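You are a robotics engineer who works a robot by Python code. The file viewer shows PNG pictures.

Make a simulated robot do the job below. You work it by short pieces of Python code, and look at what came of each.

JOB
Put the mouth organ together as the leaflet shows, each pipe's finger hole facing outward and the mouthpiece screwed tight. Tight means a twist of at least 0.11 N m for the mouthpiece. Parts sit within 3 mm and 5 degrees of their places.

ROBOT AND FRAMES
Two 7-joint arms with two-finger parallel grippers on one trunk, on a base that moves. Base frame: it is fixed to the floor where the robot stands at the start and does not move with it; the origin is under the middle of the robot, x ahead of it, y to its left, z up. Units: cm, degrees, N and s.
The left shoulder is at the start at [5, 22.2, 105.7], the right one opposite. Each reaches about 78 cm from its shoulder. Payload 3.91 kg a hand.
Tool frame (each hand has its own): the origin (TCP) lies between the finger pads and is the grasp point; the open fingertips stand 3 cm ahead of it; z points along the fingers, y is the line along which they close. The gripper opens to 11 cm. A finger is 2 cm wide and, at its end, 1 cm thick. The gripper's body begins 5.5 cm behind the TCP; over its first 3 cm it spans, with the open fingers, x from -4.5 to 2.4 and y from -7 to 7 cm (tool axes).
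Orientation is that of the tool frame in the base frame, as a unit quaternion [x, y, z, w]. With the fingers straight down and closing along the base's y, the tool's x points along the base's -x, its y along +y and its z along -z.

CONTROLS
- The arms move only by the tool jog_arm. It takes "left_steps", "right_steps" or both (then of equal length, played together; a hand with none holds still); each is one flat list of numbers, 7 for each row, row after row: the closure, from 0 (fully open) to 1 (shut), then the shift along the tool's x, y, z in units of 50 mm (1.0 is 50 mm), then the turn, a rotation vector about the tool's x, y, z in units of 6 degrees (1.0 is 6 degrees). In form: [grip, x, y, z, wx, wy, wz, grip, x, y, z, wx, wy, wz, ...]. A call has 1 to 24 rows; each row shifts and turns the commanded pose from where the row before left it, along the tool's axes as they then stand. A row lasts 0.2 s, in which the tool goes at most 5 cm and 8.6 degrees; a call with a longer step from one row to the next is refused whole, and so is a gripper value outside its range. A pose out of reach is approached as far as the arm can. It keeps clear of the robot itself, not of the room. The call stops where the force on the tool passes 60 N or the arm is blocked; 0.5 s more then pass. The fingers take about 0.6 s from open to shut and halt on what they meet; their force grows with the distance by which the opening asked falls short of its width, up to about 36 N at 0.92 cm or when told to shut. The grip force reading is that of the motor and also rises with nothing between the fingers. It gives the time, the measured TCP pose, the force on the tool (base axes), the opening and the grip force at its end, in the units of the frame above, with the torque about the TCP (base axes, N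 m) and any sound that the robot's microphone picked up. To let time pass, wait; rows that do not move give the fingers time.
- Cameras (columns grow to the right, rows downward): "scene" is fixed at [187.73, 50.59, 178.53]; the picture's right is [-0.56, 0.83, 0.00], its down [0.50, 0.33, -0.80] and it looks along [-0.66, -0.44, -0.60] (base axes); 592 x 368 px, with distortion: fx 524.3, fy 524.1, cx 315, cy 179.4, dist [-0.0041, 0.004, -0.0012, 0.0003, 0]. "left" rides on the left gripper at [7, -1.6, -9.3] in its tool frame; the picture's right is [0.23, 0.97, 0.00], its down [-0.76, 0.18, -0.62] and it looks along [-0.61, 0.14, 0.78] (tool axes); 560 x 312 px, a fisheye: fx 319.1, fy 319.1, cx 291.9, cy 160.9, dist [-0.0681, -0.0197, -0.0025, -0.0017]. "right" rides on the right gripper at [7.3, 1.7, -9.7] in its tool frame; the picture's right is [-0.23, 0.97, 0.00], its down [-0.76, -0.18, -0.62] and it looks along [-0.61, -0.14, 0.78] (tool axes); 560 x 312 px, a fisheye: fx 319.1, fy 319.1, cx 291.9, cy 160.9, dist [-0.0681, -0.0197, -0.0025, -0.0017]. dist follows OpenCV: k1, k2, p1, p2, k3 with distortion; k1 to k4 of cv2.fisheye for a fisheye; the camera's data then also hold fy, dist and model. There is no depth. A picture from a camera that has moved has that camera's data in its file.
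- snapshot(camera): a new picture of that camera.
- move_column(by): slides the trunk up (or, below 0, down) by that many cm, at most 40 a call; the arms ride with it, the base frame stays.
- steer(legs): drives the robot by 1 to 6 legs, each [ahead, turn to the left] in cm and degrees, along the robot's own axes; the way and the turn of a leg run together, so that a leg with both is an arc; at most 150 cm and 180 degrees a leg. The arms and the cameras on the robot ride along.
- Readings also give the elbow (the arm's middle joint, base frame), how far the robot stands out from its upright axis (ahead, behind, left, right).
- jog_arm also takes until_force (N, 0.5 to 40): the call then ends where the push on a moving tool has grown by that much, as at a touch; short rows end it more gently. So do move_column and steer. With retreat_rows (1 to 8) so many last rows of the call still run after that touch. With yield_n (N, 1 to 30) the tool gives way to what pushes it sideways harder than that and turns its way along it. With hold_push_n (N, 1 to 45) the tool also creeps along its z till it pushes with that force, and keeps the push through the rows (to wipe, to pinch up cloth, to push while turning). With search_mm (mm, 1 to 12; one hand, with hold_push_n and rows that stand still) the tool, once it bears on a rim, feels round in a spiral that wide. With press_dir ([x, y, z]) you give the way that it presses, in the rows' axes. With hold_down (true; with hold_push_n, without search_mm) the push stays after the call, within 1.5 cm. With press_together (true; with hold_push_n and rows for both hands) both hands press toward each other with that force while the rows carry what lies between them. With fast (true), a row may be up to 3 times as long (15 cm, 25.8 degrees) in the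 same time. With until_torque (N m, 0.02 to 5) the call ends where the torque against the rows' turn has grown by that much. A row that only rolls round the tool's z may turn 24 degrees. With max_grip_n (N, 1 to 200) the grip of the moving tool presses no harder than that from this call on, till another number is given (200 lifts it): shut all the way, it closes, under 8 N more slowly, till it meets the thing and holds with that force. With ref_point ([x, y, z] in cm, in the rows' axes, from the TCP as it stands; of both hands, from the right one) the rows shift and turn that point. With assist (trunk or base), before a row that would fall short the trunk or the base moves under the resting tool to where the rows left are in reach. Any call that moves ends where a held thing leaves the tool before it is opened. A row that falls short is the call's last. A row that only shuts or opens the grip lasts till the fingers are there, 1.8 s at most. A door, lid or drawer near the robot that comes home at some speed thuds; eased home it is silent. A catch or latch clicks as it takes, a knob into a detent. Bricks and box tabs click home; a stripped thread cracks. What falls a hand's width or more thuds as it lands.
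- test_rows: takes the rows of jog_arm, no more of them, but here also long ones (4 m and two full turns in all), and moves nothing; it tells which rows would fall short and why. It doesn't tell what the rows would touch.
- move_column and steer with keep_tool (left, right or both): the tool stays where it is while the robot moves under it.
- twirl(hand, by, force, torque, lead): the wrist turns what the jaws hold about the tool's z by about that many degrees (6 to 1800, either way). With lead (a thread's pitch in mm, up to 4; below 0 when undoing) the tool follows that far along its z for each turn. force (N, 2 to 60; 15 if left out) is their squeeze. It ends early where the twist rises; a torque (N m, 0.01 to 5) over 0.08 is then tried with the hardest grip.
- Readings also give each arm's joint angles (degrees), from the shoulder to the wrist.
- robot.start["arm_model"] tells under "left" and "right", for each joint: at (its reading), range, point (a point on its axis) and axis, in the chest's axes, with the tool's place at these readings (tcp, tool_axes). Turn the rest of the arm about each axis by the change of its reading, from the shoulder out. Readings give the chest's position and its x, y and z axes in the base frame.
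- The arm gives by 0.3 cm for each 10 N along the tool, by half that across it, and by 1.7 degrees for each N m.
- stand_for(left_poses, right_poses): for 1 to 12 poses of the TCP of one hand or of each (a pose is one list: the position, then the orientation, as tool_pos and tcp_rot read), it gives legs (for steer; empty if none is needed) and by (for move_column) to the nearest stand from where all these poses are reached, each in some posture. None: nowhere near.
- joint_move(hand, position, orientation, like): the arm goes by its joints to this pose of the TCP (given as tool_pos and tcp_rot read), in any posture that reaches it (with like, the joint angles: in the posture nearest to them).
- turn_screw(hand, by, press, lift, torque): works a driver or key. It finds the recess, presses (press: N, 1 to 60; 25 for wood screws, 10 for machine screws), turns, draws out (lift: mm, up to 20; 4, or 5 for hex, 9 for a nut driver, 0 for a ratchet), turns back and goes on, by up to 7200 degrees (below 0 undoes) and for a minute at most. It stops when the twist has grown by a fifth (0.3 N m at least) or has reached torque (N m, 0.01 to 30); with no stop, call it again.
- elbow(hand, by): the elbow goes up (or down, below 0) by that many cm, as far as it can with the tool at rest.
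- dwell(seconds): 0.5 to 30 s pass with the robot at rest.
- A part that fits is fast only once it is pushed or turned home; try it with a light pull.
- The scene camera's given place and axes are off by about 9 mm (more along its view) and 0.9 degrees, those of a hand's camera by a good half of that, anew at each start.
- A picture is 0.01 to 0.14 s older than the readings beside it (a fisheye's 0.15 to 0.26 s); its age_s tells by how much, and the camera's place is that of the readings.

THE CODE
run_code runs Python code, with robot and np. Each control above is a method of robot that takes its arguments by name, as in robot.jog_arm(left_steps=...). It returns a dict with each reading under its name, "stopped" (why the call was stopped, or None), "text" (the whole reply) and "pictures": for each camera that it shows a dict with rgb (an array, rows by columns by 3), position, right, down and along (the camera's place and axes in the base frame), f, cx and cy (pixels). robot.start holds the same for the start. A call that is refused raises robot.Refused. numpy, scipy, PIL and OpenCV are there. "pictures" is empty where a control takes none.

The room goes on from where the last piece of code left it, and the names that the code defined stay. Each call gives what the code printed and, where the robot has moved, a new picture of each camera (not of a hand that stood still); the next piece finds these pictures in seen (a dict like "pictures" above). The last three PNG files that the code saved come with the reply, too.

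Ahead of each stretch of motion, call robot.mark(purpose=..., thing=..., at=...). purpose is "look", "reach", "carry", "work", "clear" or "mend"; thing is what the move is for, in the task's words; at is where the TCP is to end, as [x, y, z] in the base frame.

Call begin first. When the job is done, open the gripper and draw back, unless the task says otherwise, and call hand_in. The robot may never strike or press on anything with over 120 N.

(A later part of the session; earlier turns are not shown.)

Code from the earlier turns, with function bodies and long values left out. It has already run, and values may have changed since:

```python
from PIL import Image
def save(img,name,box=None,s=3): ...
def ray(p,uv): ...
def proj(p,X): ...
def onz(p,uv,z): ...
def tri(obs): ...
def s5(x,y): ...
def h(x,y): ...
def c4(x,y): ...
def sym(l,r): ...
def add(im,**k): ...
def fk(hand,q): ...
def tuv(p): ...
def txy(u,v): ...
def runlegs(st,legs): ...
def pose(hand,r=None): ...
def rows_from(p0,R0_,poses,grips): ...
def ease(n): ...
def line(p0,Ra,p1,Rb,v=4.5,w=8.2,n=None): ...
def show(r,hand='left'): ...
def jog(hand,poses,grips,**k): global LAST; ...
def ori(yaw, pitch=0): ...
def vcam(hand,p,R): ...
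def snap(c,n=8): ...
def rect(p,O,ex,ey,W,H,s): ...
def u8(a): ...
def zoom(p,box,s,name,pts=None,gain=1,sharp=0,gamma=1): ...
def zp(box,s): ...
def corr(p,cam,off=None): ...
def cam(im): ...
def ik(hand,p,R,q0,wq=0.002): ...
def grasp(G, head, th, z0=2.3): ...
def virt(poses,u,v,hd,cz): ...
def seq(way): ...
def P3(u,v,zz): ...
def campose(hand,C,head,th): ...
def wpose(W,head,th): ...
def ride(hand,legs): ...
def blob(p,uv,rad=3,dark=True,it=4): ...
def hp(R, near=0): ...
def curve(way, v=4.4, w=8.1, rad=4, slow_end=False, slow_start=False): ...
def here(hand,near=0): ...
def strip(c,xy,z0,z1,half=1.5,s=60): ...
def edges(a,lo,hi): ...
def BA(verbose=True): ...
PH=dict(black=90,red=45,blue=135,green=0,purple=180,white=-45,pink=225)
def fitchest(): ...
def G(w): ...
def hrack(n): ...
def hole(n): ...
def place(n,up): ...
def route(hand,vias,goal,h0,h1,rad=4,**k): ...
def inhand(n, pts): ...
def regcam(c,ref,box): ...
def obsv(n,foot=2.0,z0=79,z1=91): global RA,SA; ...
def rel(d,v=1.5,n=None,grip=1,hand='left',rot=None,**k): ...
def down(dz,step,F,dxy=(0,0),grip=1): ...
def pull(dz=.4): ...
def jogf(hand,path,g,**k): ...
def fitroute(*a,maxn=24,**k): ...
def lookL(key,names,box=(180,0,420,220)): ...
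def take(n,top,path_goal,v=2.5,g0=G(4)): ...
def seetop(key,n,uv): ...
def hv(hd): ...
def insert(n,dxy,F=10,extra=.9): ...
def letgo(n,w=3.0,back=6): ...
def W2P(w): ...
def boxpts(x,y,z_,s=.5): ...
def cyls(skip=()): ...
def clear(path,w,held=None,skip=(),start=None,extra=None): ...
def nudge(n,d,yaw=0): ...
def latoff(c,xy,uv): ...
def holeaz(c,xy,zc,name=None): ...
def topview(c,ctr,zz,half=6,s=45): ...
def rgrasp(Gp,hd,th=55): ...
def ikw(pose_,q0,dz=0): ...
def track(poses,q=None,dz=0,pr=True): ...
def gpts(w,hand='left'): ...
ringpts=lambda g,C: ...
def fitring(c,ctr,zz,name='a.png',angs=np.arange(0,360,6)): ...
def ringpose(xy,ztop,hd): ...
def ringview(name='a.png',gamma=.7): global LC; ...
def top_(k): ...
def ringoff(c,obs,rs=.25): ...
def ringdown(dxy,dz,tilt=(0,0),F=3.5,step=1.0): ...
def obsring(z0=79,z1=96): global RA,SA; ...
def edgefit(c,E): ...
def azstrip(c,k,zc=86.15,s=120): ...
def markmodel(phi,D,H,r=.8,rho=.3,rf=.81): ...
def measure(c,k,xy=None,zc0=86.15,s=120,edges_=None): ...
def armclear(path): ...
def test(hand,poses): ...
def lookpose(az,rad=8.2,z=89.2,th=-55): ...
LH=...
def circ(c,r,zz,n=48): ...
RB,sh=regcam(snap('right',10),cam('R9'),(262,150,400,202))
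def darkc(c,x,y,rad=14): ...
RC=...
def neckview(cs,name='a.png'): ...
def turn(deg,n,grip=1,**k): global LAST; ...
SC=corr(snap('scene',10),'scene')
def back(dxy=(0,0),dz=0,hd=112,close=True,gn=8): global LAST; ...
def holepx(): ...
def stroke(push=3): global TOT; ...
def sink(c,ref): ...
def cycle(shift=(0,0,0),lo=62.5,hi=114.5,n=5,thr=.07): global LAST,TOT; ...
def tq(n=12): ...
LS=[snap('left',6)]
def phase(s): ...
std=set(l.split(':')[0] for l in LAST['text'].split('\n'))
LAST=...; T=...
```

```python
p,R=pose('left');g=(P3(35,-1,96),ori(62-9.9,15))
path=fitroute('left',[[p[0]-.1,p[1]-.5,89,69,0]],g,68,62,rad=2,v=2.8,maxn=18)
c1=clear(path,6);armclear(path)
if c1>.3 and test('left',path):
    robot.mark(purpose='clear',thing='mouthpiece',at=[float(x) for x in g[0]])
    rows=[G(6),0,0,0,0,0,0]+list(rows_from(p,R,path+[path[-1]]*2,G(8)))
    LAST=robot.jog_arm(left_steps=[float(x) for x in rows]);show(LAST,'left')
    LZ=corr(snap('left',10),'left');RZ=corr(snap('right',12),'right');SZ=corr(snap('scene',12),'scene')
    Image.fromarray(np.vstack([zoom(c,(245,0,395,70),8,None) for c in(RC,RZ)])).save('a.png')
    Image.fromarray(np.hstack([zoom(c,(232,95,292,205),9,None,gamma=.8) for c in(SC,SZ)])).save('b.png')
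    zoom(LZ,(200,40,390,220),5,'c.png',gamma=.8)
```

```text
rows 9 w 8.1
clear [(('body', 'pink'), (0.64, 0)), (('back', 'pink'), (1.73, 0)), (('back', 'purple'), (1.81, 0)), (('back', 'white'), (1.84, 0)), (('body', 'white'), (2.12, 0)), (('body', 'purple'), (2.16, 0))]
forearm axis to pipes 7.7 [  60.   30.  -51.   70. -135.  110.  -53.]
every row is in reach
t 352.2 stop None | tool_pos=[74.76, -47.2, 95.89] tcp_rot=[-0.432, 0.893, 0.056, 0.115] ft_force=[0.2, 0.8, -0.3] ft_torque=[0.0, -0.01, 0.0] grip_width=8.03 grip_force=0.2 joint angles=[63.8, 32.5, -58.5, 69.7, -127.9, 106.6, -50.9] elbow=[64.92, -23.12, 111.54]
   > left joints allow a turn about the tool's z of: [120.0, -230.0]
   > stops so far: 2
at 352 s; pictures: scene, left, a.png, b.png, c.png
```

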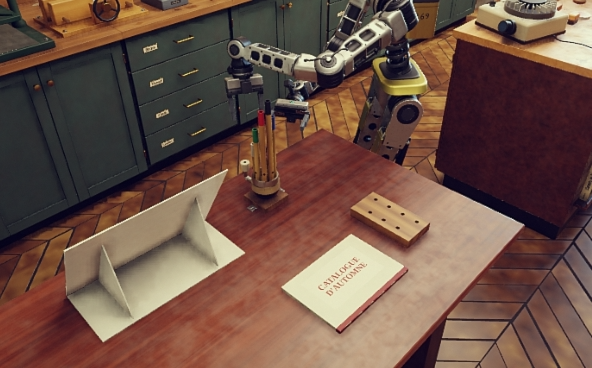

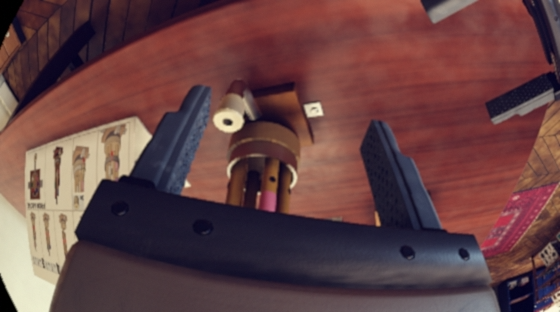

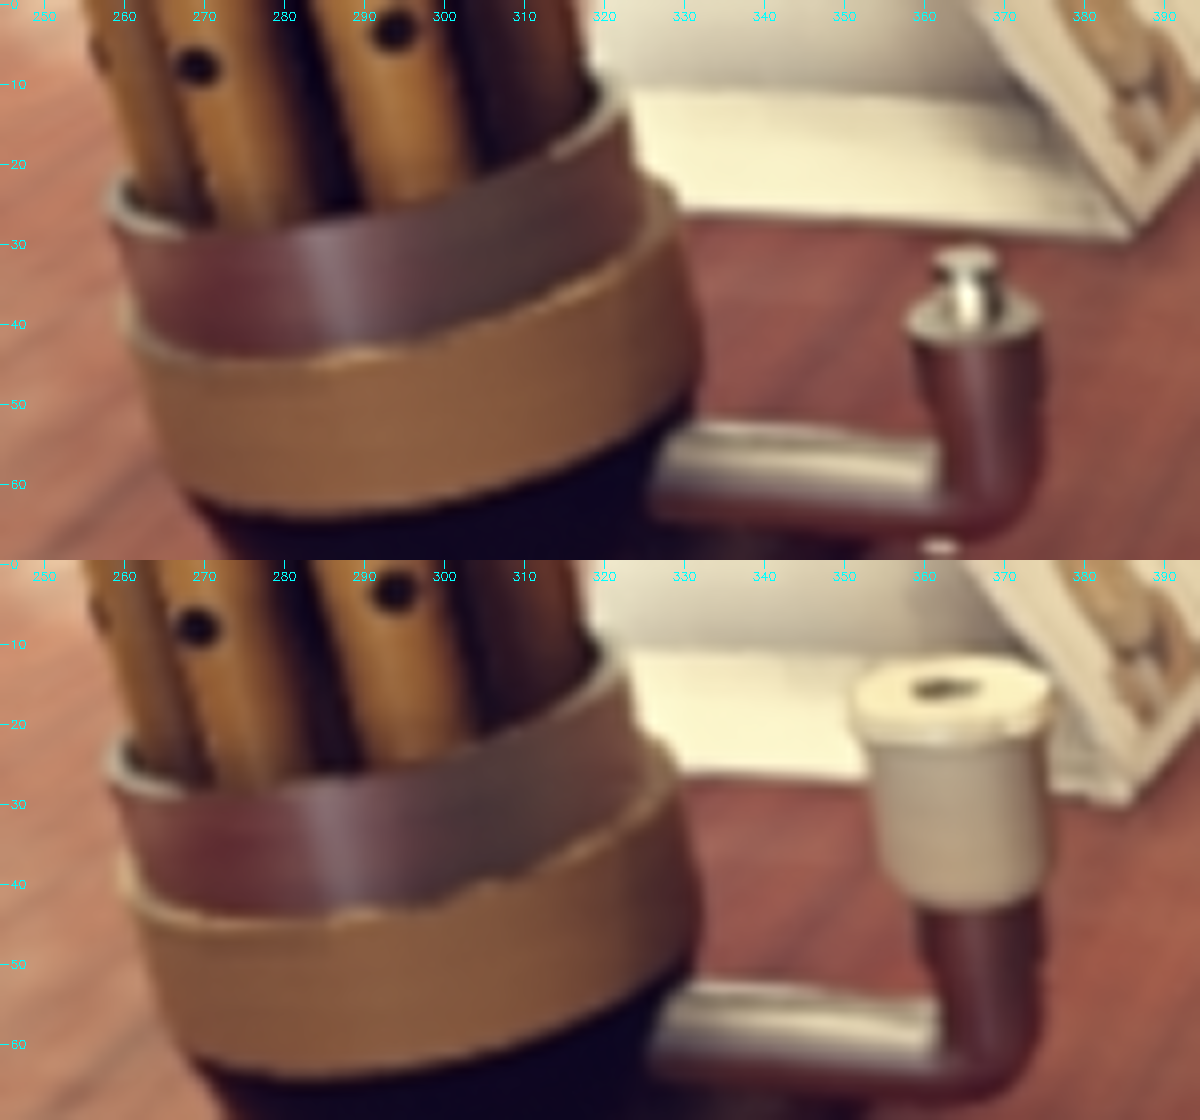

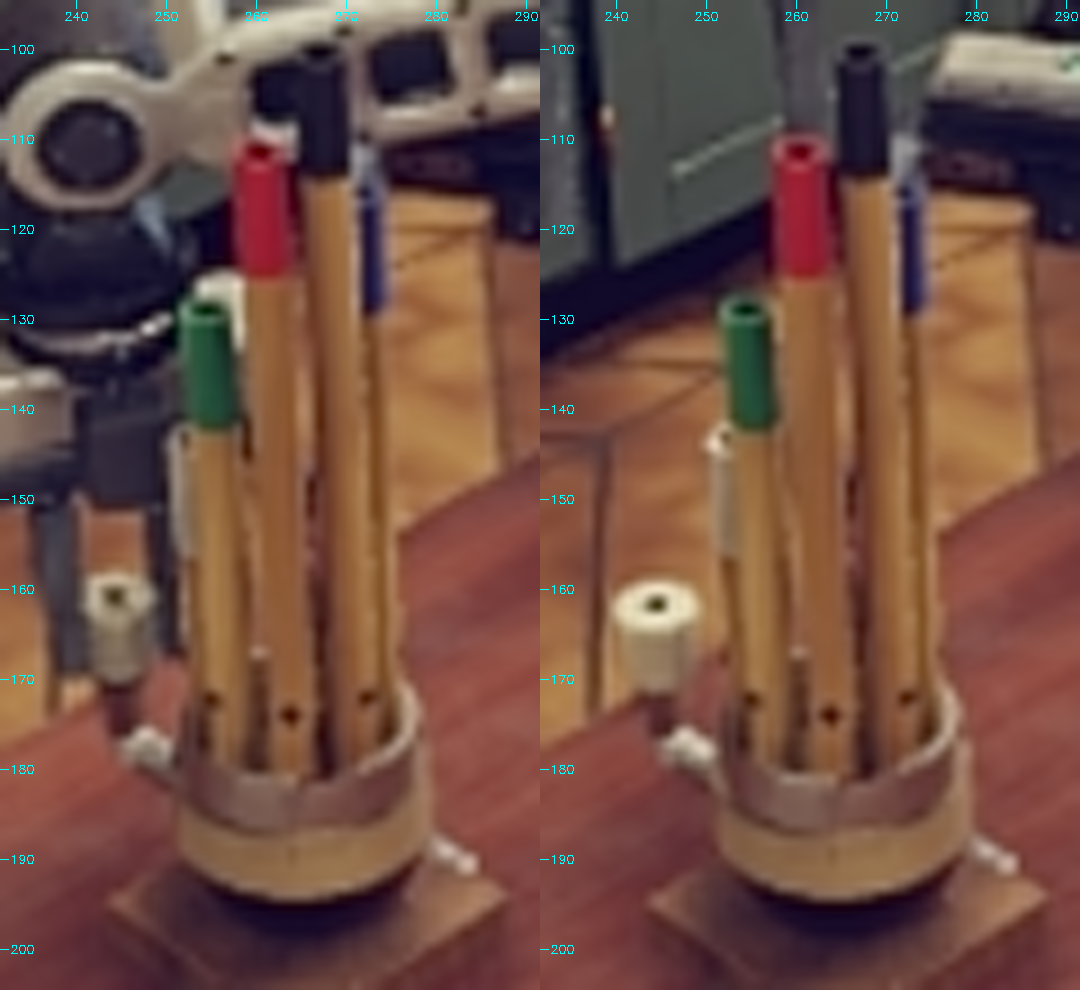

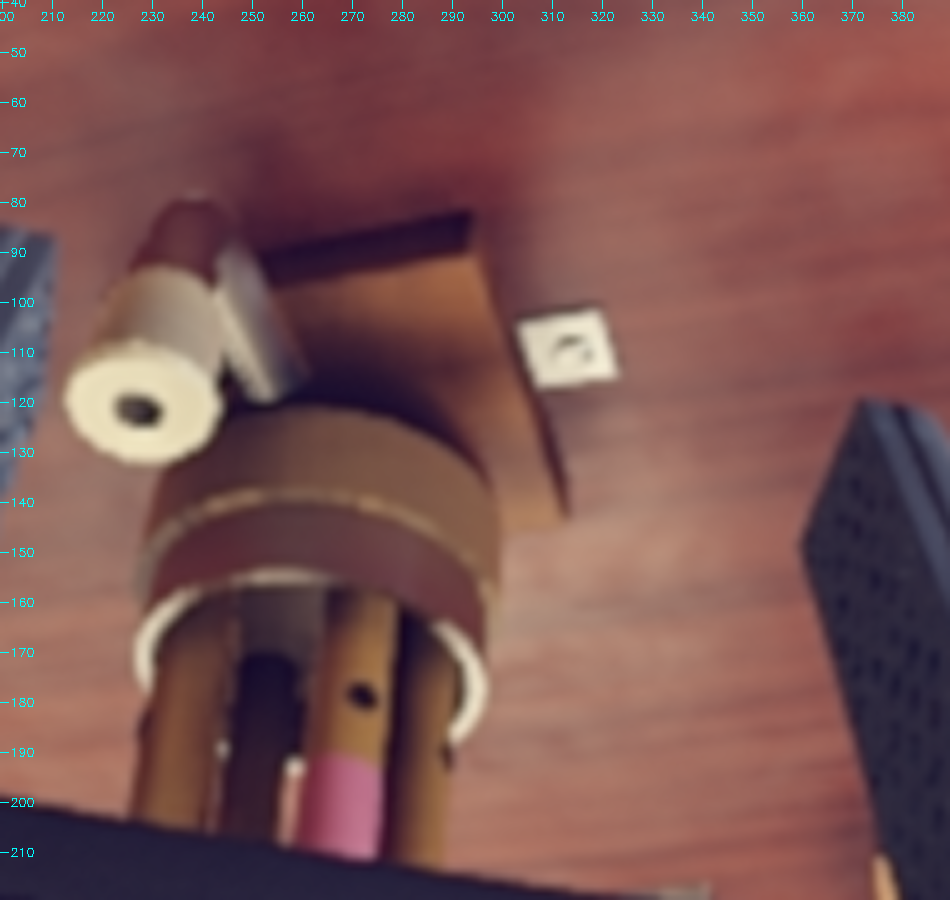

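```python
Image.fromarray(np.hstack([azstrip(LZ,k) for k in('purple','pink','white')])).save('a.png')
Image.fromarray(np.hstack([robot.start['pictures']['scene']['rgb'],SZ['rgb']])).save('b.png')
for k in('purple','pink','white'):
    print(k,[proj(LZ,np.r_[hole(k)[:2]+.78*hv(PH[k]+d)[:2],86.15]).round(1) for d in(-5,0,5)])
```

```text
purple
   view az 249.9 D 29.1
   [(47, 1.3), (113, 1.2), (125, 1.2), (138, 1.1), (150, 1.1), (214, 5.1), (298, 1.1)]
   [(43, 1.2), (69, 1.0), (120, 1.3), (146, 1.2), (210, 6.3)]
   [(17, 8.8), (47, 2.4), (82, 0.9), (118, 1.0), (145, 1.1), (217, 4.4), (259, 1.4)]
pink
   view az 246.9 D 27.6
   [(33, 6.5), (169, 1.6), (235, 4.5), (271, 5.8)]
   [(39, 5.7), (173, 1.6), (227, 2.0), (270, 3.5)]
   [(34, 4.0), (124, 1.1), (162, 1.0), (221, 1.2)]
white
   view az 239.8 D 29.4
   [(25, 1.0), (48, 1.1), (226, 2.4)]
   [(26, 1.0), (50, 1.0), (180, 1.2), (226, 4.1)]
   [(238, 8.5), (284, 5.4)]
purple [array([287.2, 189.8]), array([287. , 189.4]), array([286.8, 189.1])]
pink [array([270.6, 177.7]), array([270. , 177.5]), array([269.4, 177.3])]
white [array([226.2, 182.4]), array([226. , 182.7]), array([225.8, 183. ])]
at 352 s; pictures: a.png, b.png
```

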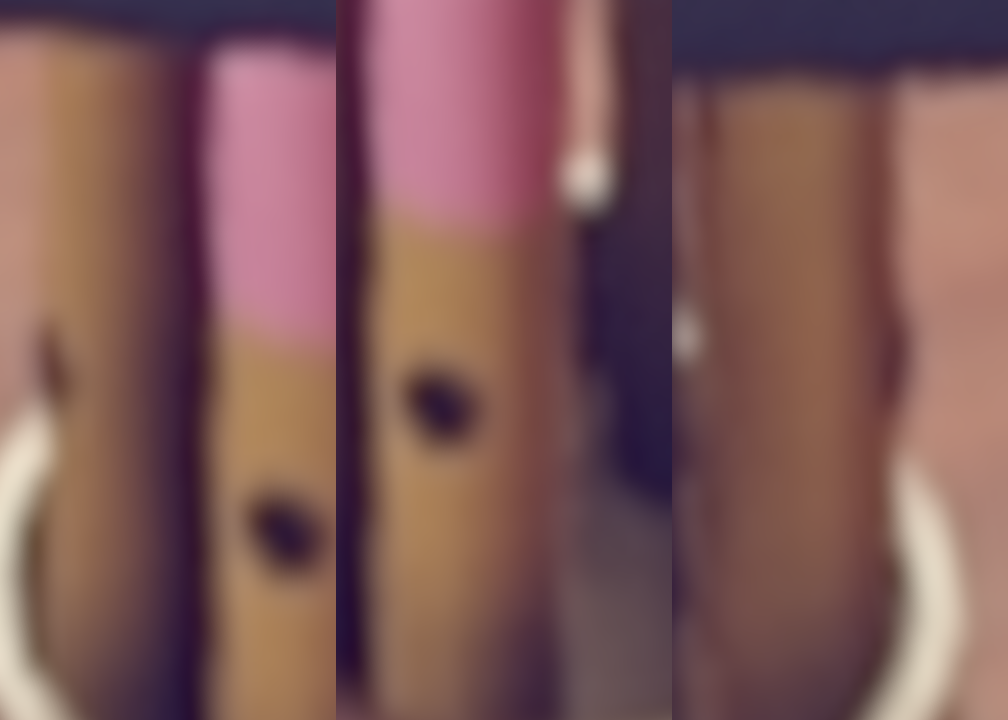

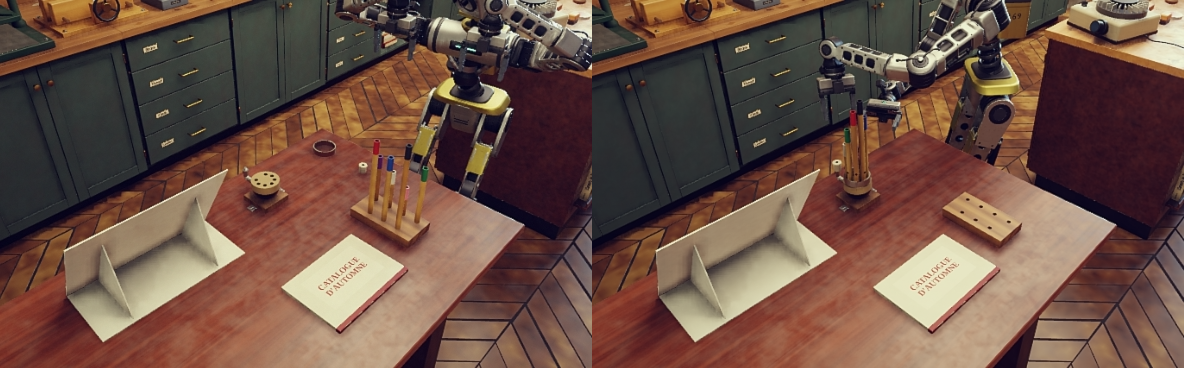

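```python
RZ2=corr(snap('right',30),'right');LZ2=corr(snap('left',30),'left')
Image.fromarray(np.hstack([azstrip(c,'pink') for c in(RA,RB,RZ2,LZ2)])).save('a.png')
Image.fromarray(np.hstack([azstrip(c,'purple') for c in(RA,RB,RZ2,LH)])).save('b.png')
```

```text
pink
   view az 214.0 D 28.4
   [(32, 1.8), (77, 8.7), (274, 3.8), (328, 1.3)]
   [(33, 1.2), (79, 6.6), (273, 3.4), (323, 1.1)]
   [(23, 2.2), (81, 2.7), (247, 2.3), (276, 1.9), (326, 1.3)]
pink
   view az 214.0 D 28.4
   [(31, 2.0), (76, 8.4), (268, 3.4), (330, 1.3)]
   [(29, 1.0), (77, 6.7), (202, 1.0), (262, 3.2), (326, 1.0)]
   [(21, 2.1), (80, 2.5), (246, 2.2), (277, 1.9), (324, 1.2)]
pink
   view az 213.4 D 34.4
   []
   []
   [(64, 3.7), (255, 2.2), (300, 0.8)]
pink
   view az 246.9 D 27.6
   [(33, 6.4), (166, 1.6), (235, 4.5), (271, 5.7)]
   [(39, 5.6), (173, 1.5), (227, 1.9), (270, 3.4)]
   [(34, 4.0), (124, 1.0), (162, 1.0), (221, 1.2)]
purple
   view az 218.2 D 28.9
   [(54, 1.3), (81, 4.0), (239, 2.3), (282, 1.8), (327, 7.8)]
   [(51, 1.3), (81, 4.0), (236, 2.5), (281, 1.3), (327, 7.7)]
   [(80, 3.8), (238, 2.2), (272, 1.7), (332, 3.5)]
purple
   view az 218.2 D 28.9
   [(54, 1.5), (79, 4.2), (236, 2.2), (283, 2.1), (326, 7.7)]
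   [(50, 1.5), (81, 3.8), (235, 2.4), (277, 1.2), (326, 7.7)]
   [(79, 3.6), (237, 2.2), (272, 1.6), (332, 3.4)]
purple
   view az 216.9 D 34.9
   []
   []
   [(30, 1.4), (61, 3.6), (154, 1.2), (223, 1.6), (316, 3.8)]
purple
   view az 159.2 D 10.5
   [(12, 1.1), (44, 4.9), (105, 3.5), (161, 1.5), (303, 10.0)]
   [(44, 3.6), (103, 3.4), (173, 1.3), (303, 9.3)]
   [(44, 2.0), (102, 2.5), (157, 1.0), (302, 6.2)]
at 352 s; pictures: a.png, b.png
```

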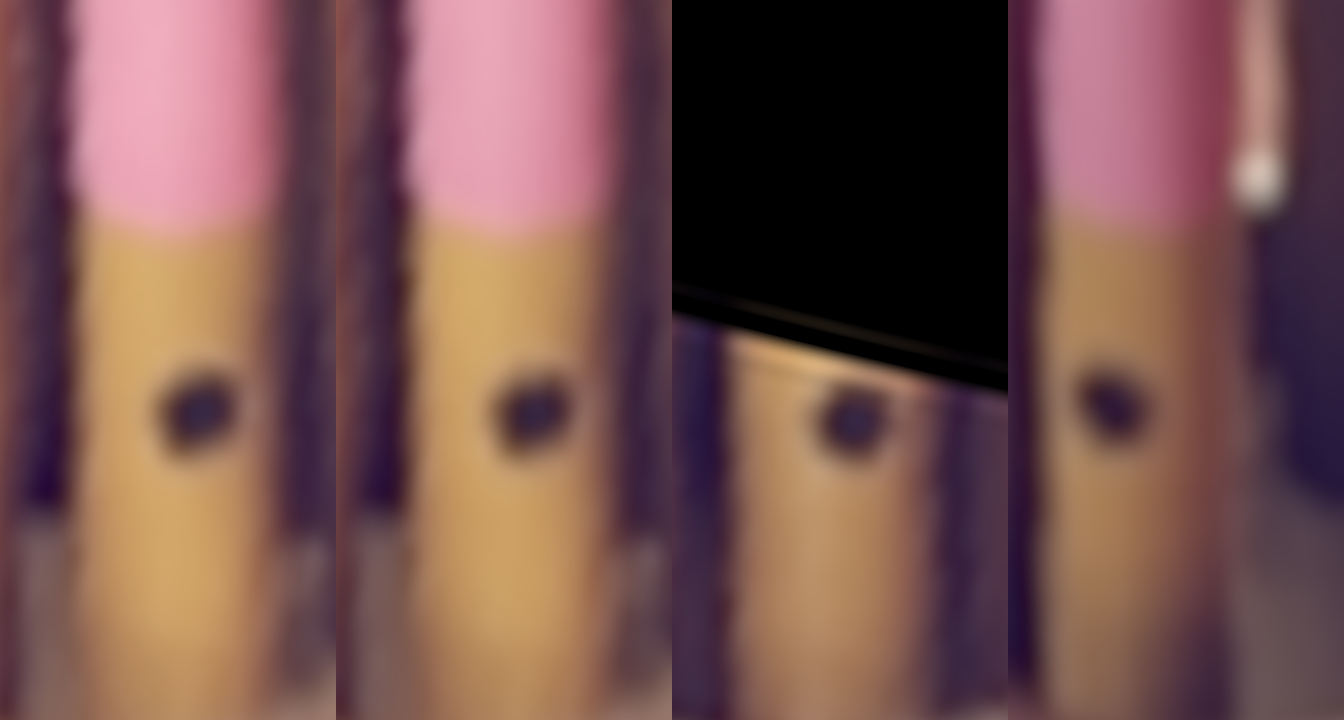

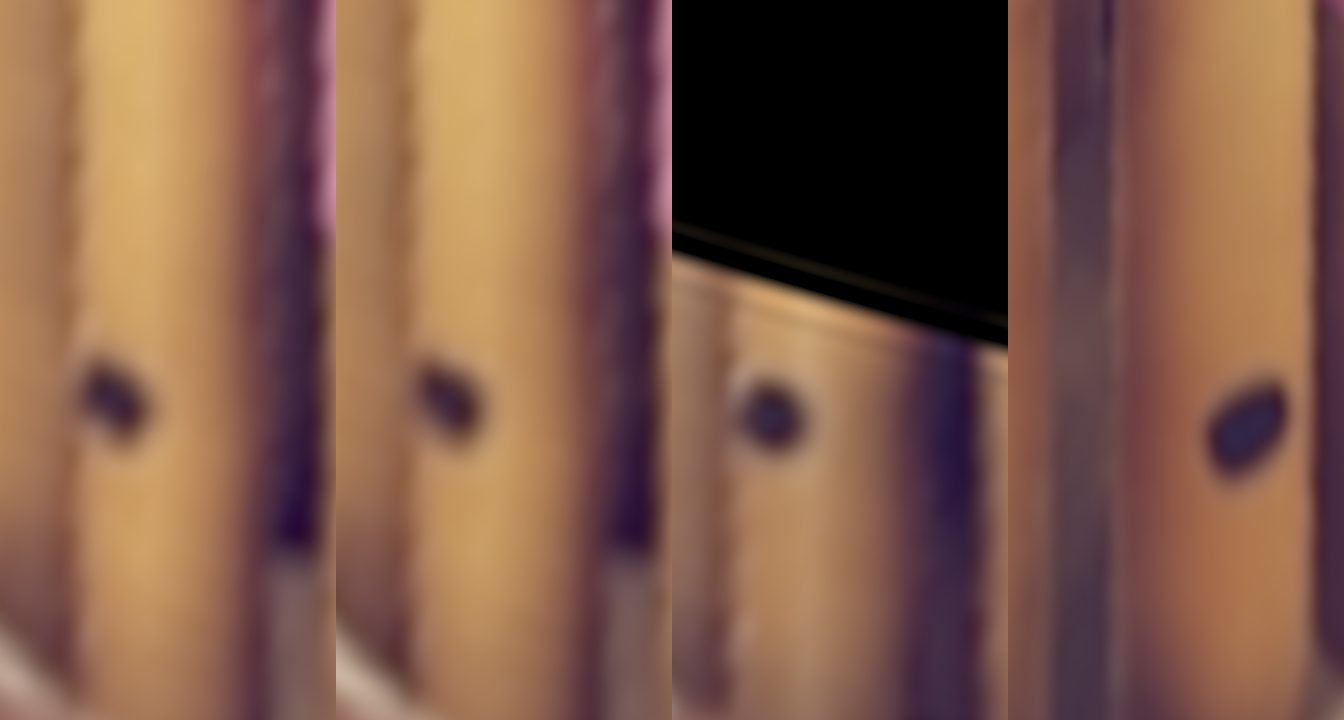

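Request:
hand_in()

```text
Handed in.
```

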